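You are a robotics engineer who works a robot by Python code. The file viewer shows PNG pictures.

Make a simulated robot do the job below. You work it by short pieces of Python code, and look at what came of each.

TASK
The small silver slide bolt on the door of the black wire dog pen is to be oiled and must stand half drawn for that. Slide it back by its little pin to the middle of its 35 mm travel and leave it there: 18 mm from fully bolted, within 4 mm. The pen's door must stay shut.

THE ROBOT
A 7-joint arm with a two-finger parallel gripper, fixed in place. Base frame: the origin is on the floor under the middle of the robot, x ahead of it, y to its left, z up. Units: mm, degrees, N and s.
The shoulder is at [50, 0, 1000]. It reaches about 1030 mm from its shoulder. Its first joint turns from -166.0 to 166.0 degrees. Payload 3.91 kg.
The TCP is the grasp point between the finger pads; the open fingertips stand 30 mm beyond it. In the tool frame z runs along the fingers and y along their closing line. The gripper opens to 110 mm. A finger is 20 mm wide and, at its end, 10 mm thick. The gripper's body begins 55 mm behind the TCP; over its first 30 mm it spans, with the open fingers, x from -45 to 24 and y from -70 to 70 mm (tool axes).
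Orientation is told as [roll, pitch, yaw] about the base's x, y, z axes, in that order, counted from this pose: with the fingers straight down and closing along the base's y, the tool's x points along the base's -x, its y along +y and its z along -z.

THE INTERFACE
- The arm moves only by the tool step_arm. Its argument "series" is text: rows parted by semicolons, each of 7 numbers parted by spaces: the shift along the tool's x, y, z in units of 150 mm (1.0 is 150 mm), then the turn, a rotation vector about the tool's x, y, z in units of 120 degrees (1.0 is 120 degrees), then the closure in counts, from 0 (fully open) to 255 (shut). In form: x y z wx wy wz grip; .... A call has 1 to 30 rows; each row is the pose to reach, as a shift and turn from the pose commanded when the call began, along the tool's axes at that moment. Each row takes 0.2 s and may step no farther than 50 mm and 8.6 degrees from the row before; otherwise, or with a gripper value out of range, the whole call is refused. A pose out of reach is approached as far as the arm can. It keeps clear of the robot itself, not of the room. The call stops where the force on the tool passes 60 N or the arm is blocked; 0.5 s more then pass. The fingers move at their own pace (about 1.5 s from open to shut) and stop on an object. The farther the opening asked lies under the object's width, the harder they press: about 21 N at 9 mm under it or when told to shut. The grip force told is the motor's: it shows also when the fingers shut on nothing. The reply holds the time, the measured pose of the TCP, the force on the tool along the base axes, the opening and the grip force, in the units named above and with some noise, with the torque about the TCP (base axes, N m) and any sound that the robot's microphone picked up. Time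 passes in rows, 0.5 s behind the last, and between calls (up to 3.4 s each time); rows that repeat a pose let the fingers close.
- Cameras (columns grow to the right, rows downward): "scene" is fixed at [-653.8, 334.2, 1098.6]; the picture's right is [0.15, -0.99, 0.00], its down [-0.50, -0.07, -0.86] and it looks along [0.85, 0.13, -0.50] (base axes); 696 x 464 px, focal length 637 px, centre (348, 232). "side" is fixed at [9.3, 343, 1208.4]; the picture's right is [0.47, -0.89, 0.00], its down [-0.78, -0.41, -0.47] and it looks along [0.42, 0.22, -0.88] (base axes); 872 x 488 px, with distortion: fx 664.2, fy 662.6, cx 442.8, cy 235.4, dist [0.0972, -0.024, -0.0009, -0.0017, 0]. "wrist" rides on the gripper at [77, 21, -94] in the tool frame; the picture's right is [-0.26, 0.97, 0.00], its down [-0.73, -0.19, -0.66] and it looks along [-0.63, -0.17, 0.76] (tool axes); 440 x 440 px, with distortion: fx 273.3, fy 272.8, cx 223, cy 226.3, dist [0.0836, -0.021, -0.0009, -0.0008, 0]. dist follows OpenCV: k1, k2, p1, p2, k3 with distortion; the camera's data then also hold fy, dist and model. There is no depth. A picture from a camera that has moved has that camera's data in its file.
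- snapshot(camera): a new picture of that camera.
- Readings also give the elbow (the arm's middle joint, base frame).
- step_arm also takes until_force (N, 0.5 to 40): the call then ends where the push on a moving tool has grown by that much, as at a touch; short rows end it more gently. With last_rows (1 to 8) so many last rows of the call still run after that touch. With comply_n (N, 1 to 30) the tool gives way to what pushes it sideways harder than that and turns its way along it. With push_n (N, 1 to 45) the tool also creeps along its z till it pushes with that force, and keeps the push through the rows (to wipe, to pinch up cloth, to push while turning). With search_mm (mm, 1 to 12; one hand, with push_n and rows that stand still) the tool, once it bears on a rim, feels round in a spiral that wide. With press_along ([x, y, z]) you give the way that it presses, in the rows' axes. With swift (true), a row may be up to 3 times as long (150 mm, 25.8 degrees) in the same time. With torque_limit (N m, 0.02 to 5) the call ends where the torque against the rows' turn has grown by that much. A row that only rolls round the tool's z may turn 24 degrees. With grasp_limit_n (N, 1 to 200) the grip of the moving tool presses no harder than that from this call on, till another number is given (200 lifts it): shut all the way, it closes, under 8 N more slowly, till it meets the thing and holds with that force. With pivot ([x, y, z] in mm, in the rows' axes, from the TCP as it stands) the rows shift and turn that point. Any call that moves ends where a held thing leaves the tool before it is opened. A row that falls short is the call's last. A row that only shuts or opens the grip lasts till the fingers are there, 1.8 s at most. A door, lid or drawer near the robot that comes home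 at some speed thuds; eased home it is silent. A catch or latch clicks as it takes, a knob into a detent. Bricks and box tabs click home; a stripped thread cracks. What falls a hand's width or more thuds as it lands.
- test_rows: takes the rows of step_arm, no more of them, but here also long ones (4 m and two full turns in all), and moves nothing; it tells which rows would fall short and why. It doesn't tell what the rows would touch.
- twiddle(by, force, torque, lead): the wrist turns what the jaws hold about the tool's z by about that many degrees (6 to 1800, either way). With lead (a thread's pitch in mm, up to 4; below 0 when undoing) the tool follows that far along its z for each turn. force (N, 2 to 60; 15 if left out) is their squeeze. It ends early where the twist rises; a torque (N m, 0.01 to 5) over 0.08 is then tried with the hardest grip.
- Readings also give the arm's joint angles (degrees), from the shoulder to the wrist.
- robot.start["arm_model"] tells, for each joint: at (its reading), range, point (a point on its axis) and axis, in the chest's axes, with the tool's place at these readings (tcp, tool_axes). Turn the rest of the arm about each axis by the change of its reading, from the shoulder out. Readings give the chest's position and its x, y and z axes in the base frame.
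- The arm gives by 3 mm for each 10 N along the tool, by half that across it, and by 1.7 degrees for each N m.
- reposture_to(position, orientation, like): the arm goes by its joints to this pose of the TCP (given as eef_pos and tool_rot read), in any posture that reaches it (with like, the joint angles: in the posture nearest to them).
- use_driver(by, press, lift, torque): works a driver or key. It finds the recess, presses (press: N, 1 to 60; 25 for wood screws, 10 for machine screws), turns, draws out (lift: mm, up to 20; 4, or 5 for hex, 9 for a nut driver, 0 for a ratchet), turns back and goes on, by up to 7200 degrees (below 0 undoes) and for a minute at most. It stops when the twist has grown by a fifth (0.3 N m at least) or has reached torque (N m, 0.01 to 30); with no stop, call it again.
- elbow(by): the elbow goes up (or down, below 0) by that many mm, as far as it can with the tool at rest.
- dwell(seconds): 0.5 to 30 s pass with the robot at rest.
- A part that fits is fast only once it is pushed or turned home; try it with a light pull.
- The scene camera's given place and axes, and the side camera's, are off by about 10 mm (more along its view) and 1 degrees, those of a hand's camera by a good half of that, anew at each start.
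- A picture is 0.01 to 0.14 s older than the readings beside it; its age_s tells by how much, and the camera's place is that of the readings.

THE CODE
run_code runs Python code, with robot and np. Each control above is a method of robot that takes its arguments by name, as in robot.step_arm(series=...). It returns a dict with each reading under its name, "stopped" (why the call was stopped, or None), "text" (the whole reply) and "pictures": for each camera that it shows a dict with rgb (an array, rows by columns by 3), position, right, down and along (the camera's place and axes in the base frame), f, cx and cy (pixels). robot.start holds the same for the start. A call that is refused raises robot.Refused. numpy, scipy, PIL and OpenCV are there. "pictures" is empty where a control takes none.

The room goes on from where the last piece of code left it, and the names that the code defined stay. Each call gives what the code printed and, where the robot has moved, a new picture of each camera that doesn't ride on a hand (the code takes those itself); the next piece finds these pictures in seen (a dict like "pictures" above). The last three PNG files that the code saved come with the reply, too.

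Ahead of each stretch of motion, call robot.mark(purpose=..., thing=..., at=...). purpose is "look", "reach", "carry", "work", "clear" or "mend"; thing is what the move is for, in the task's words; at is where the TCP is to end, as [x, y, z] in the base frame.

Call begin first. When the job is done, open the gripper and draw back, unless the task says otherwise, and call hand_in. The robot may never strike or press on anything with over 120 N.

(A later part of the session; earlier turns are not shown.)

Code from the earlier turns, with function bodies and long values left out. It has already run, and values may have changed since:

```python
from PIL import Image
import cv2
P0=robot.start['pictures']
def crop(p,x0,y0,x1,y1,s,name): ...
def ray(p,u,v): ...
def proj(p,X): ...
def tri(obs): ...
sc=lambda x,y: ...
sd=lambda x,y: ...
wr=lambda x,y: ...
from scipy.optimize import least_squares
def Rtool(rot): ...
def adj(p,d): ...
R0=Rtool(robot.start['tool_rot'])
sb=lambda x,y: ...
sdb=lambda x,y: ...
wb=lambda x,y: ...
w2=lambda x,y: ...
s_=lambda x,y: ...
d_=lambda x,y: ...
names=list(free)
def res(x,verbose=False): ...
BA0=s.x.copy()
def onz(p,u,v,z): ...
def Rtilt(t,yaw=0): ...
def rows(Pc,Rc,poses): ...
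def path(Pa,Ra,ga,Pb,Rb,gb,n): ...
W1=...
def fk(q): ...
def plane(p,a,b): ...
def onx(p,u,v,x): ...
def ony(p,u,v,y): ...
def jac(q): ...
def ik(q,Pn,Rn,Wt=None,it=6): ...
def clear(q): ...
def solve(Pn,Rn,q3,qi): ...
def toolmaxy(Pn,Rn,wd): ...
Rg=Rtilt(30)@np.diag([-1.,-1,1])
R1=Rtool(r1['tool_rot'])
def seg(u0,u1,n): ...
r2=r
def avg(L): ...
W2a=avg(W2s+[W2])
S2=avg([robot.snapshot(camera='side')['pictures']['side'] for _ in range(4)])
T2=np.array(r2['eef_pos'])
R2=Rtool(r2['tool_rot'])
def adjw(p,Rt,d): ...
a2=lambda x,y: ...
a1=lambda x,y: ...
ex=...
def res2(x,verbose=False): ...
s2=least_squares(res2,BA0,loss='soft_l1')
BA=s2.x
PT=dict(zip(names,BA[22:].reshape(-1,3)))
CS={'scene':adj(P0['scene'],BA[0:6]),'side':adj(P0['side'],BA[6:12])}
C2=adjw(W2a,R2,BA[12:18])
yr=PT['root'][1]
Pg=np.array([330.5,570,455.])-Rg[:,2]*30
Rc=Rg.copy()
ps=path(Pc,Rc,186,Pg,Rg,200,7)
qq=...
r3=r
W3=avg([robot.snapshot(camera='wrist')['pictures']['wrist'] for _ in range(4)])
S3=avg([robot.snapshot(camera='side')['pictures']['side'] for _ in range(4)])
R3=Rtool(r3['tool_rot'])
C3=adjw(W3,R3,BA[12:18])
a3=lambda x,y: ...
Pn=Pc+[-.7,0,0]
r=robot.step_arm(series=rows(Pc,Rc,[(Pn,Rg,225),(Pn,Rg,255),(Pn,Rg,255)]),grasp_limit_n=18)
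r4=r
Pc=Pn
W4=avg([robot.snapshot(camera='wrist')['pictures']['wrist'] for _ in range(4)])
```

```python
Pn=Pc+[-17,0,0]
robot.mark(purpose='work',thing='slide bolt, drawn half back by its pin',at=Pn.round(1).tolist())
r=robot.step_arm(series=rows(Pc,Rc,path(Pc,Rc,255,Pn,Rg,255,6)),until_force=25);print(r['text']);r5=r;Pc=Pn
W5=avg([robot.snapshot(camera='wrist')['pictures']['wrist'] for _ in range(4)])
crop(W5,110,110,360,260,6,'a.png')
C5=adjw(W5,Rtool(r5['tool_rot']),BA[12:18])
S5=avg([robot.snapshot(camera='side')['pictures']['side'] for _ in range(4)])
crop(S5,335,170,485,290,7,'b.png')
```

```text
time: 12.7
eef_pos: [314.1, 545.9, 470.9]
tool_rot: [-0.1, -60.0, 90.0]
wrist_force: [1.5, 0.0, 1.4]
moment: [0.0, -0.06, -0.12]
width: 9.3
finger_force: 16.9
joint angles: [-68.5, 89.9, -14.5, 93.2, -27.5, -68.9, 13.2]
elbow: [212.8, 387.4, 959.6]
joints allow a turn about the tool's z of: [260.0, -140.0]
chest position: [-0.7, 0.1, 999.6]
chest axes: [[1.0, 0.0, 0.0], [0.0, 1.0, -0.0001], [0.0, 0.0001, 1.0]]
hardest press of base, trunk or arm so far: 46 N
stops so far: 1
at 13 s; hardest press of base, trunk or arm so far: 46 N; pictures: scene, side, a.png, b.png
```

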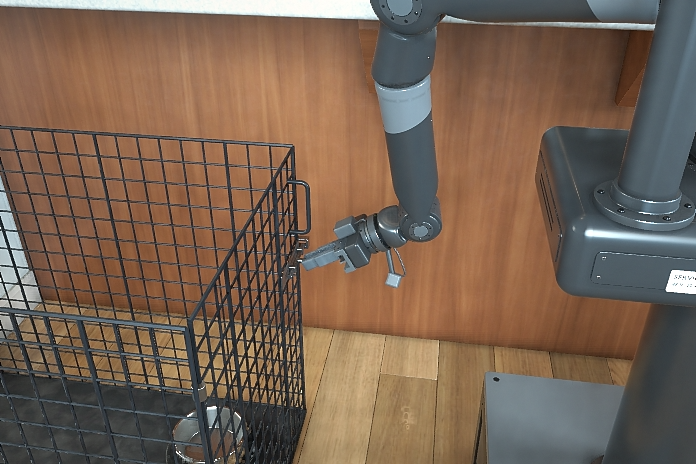

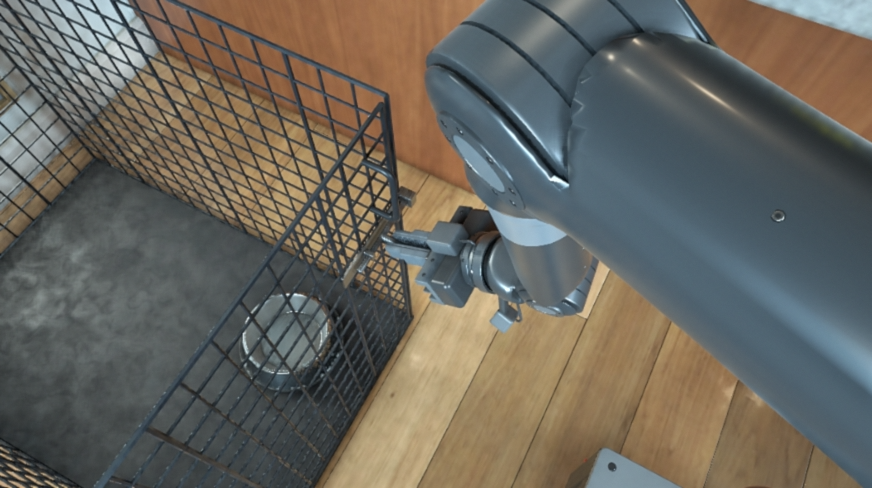

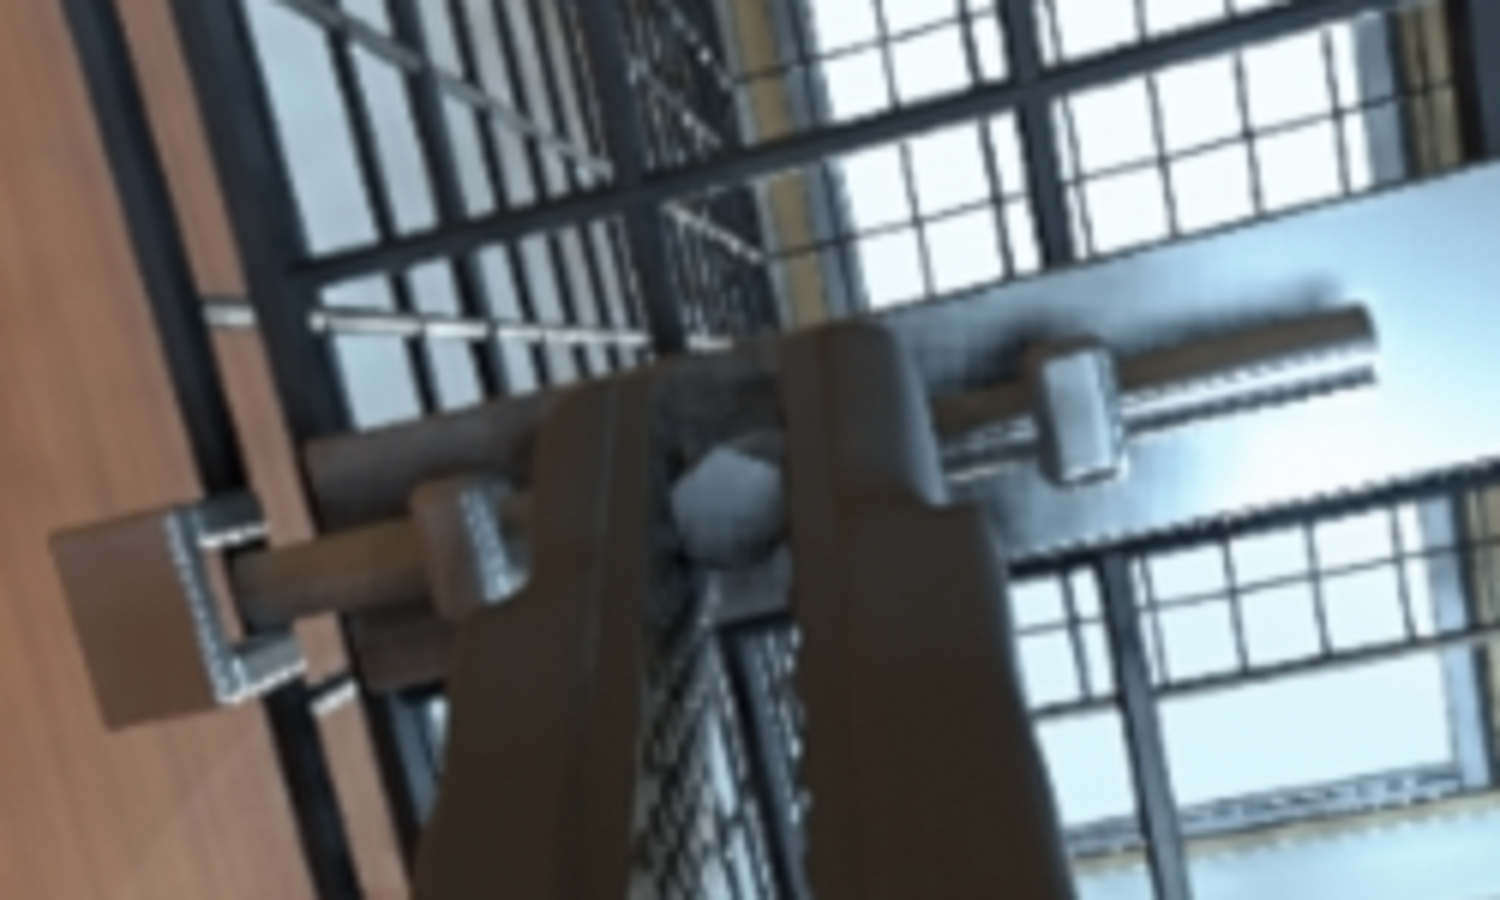

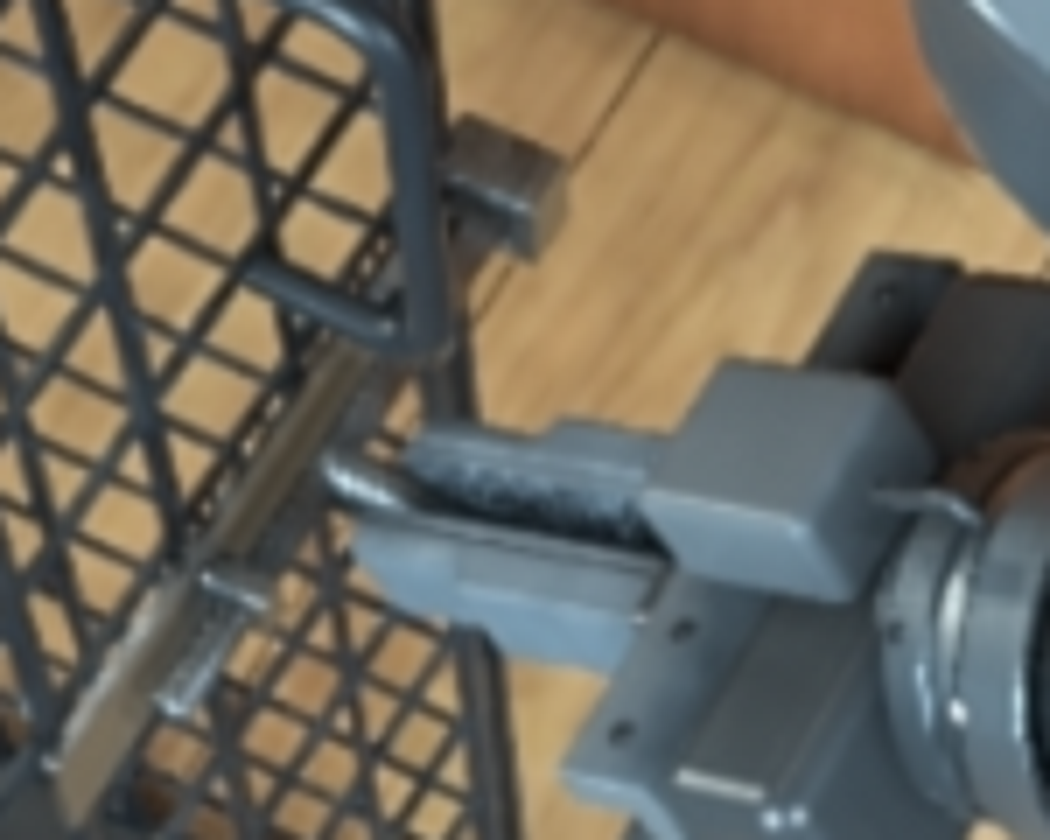

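```python
a5=lambda x,y:(110+x/6-.5,110+y/6-.5)
g3=(ony(C3,*a3(1128,378),582.3)+ony(C3,*a3(1190,365),582.3))/2;e3=ony(C3,*a3(1256,350),585.3)
g5=(ony(C5,*a5(1053,420),582.3)+ony(C5,*a5(1112,407),582.3))/2;e5=ony(C5,*a5(1376,345),585.3)
print(g3,e3,g5,e5,'travel by tail',(g5-e5)[0]-(g3-e3)[0])
print('travel by pin',(g3-ony(C3,*a3(619,514),554.8))[0],(g5-ony(C5,*a5(730,508),554.8))[0])
ds=lambda x,y:(335+x/7-.5,170+y/7-.5)
print('side',onz(CS['side'],*ds(222,626),459),onz(CS['side'],*ds(174,706),459))
print('nose',ony(C5,*a5(235,597),586),'keeper',ony(C5,*a5(190,612),578.5))
```

```text
[284.85 582.3  459.35] [276.  585.3 459.6] [285.05 582.3  458.3 ] [258.9 585.3 458.2] travel by tail 17.299999999999955
travel by pin -46.64999999999998 -30.250000000000057
side [275.8 587.4 459. ] [258.6 586.6 459. ]
nose [371.7 586.  458.6] keeper [373.3 578.5 458.7]
at 13 s; hardest press of base, trunk or arm so far: 46 N; pictures: none, as the robot has not moved
```

```python
Pn=Pc-Rg[:,2]*90
ps=[(Pc,Rg,195)]+path(Pc,Rg,195,Pn,Rg,120,7)
qq=np.array(r5['joint angles']);cl=[]
for a,b,g in ps: qq=ik(qq,a,b);cl.append(round(clear(qq)))
print(cl,fk(qq)[0].round(0))
assert min(cl)>40
robot.mark(purpose='clear',thing="the slide bolt's pin",at=Pn.round(1).tolist())
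r=robot.step_arm(series=rows(Pc,Rc,ps[:1]));print(r['width'],r['wrist_force'],r['stopped'])
if r['width']>18:
    r=robot.step_arm(series=rows(Pc,Rc,ps[1:]));print(r['text']);r6=r;Pc=Pn
W6=avg([robot.snapshot(camera='wrist')['pictures']['wrist'] for _ in range(4)])
crop(W6,150,90,340,180,7,'a.png')
C6=adjw(W6,Rtool(r['tool_rot']),BA[12:18])
S6=avg([robot.snapshot(camera='side')['pictures']['side'] for _ in range(4)])
crop(S6,335,170,485,290,7,'b.png')
bl=np.hstack([P0['side']['rgb'][60:488,60:440],S6['rgb'][60:488,60:440]]);Image.fromarray(bl).resize((1520,856),Image.BICUBIC).save('c.png')
```

```text
[101, 100, 98, 94, 91, 88, 86, 85] [[  49.   -0.  820.]
 [  49.   -0. 1000.]
 [  99.  115. 1011.]
 [ 226.  383.  999.]
 [ 267.  376.  871.]
 [ 313.  289.  618.]
 [ 313.  349.  583.]]
26.4 [1.0, -0.2, 0.4] None
time: 15.9
eef_pos: [313.9, 466.4, 515.5]
tool_rot: [-0.3, -60.2, 90.2]
wrist_force: [0.0, 0.5, -0.3]
moment: [0.03, -0.02, 0.0]
width: 61.6
finger_force: 0.1
joint angles: [-67.1, 85.1, -17.4, 108.0, -29.7, -79.5, 10.0]
elbow: [223.1, 384.4, 998.9]
joints allow a turn about the tool's z of: [280.0, -150.0]
chest position: [-0.7, 0.1, 999.6]
chest axes: [[1.0, 0.0, 0.0], [0.0, 1.0, -0.0001], [0.0, 0.0001, 1.0]]
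hardest press of base, trunk or arm so far: 46 N
stops so far: 1
at 16 s; hardest press of base, trunk or arm so far: 46 N; pictures: scene, side, a.png, b.png, c.png
```

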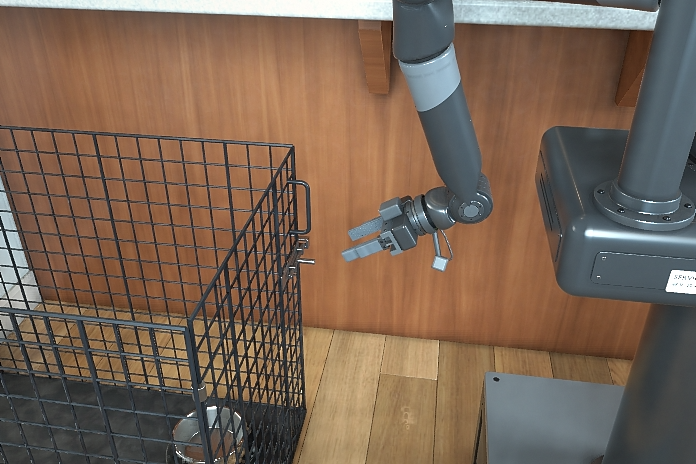

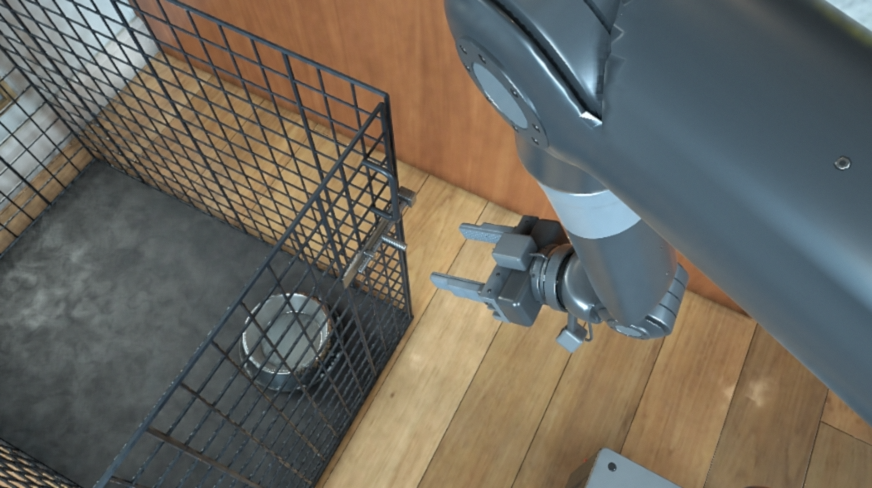

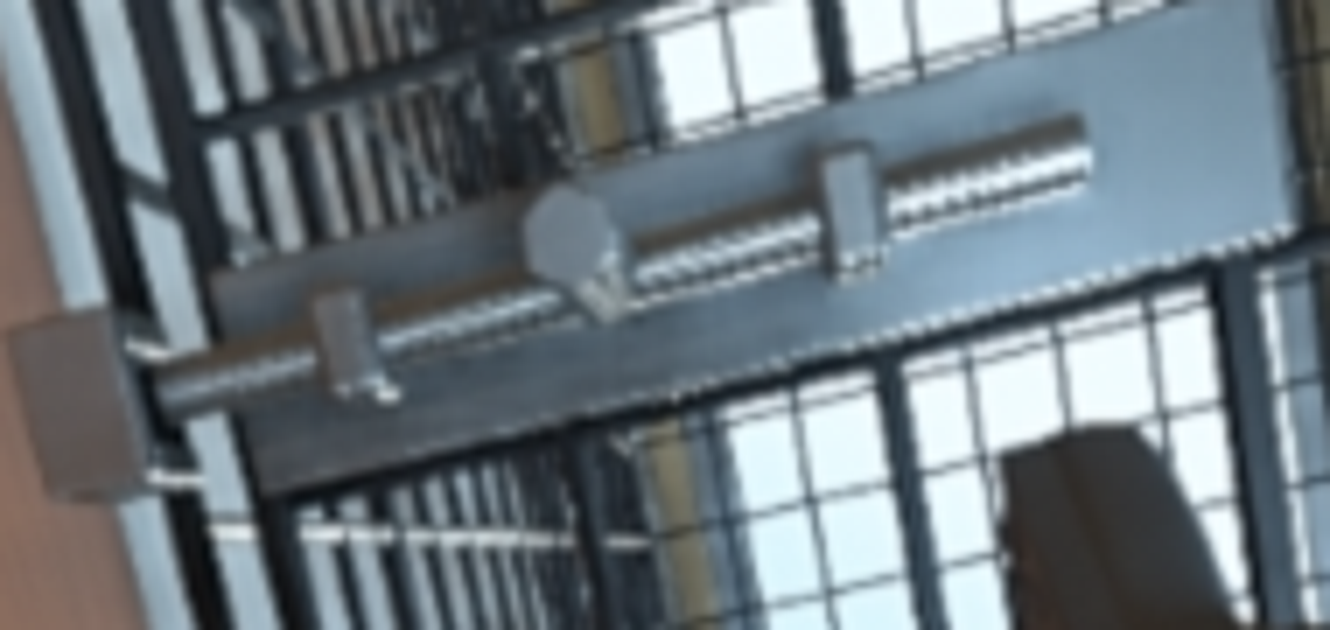

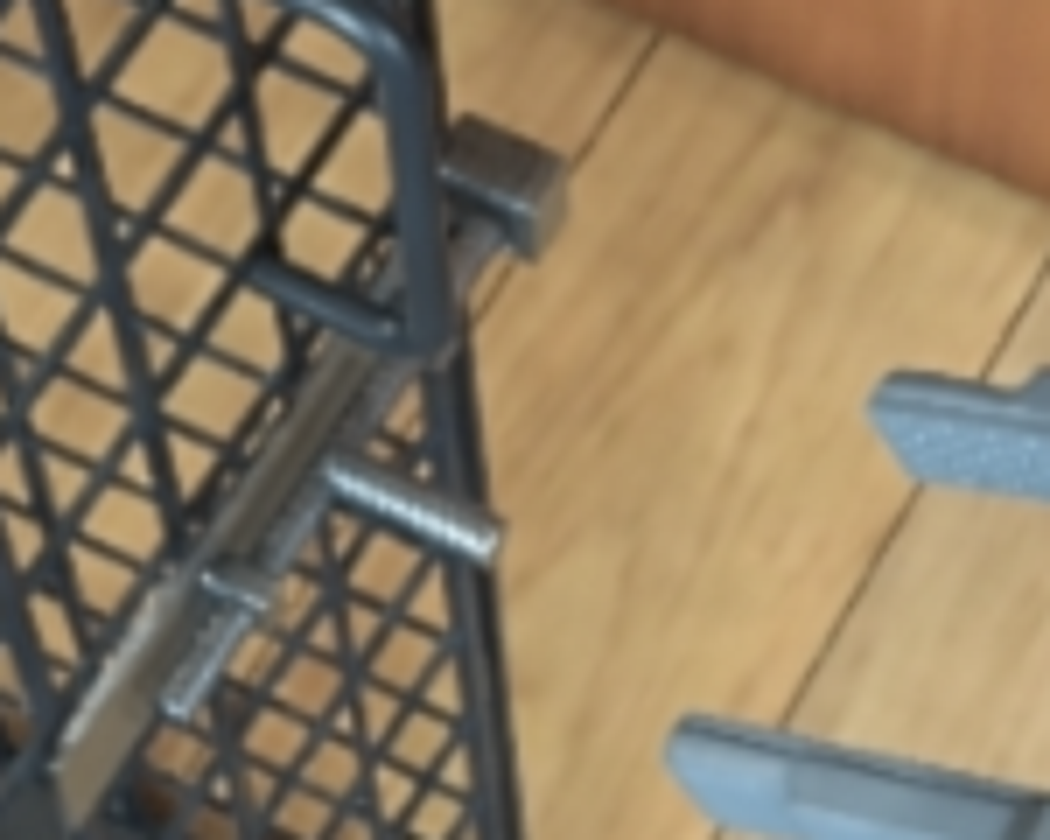

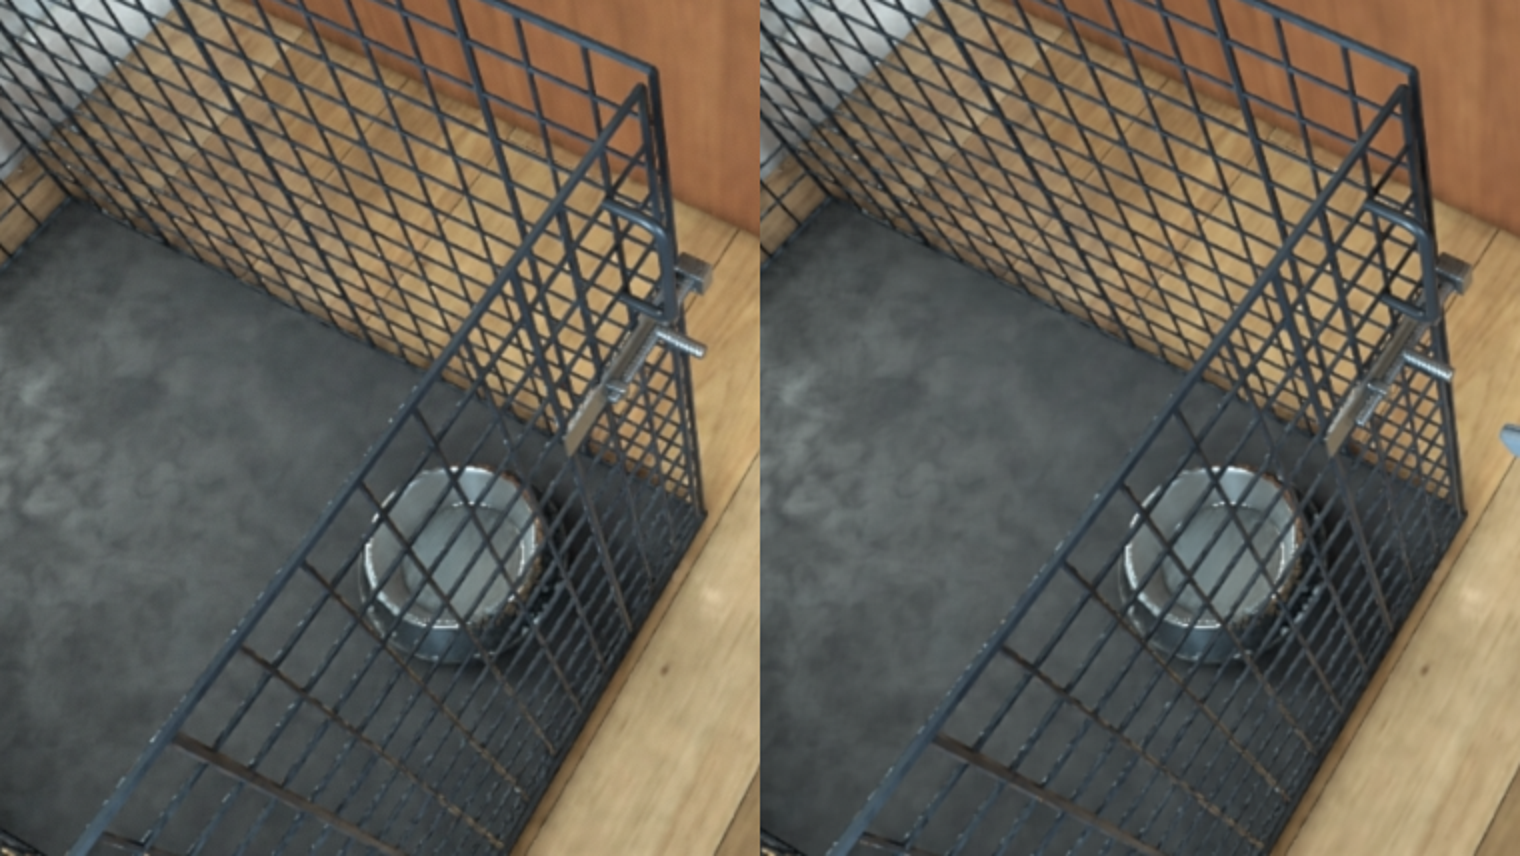

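```python
a6=lambda x,y:(150+x/7-.5,90+y/7-.5)
yo=-1
g6=(ony(C6,*a6(828,215),582.3+yo)+ony(C6,*a6(880,205),582.3+yo))/2;e6=ony(C6,*a6(1090,150),585.3+yo)
f6=(ony(C6,*a6(320,347),582.3+yo)+ony(C6,*a6(367,337),582.3+yo))/2;p6=ony(C6,*a6(572,235),554.8+yo)
print('travel by tail',(g6-e6)[0]-(g3-e3)[0],'guides',f6[0],g6[0],'pin',p6[0])
print('side pin',onz(CS['side'],*ds(536,462),458.5),onz(CS['side'],*ds(490,543),458.5))
def shift(a,b,box):
    x0,y0,x1,y1=box
    f=lambda p:cv2.cvtColor(p['rgb'][y0:y1,x0:x1],cv2.COLOR_RGB2GRAY).astype(np.float32)
    M=np.eye(2,3,dtype=np.float32);cv2.findTransformECC(f(a),f(b),M,cv2.MOTION_TRANSLATION);return M[:,2].round(2)
S7=avg([robot.snapshot(camera='side')['pictures']['side'] for _ in range(4)])
for n,p in(('held',S5),('released',S6),('now',S7)):print(n,'door px',shift(S2,p,(345,115,378,160)),'keeper px',shift(S2,p,(400,180,422,205)))
```

```text
travel by tail 17.399999999999977 guides 345.95 285.15 pin 314.6
side pin [330.8 555.2 458.5] [312.7 554.3 458.5]
held door px [0.6  0.59] keeper px [0.11 0.1 ]
released door px [0.77 0.73] keeper px [-0.02  0.03]
now door px [0.77 0.72] keeper px [-0.02  0.03]
at 16 s; hardest press of base, trunk or arm so far: 46 N; pictures: none, as the robot has not moved
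```

Request:
hand_in()

```text
Handed in.
```

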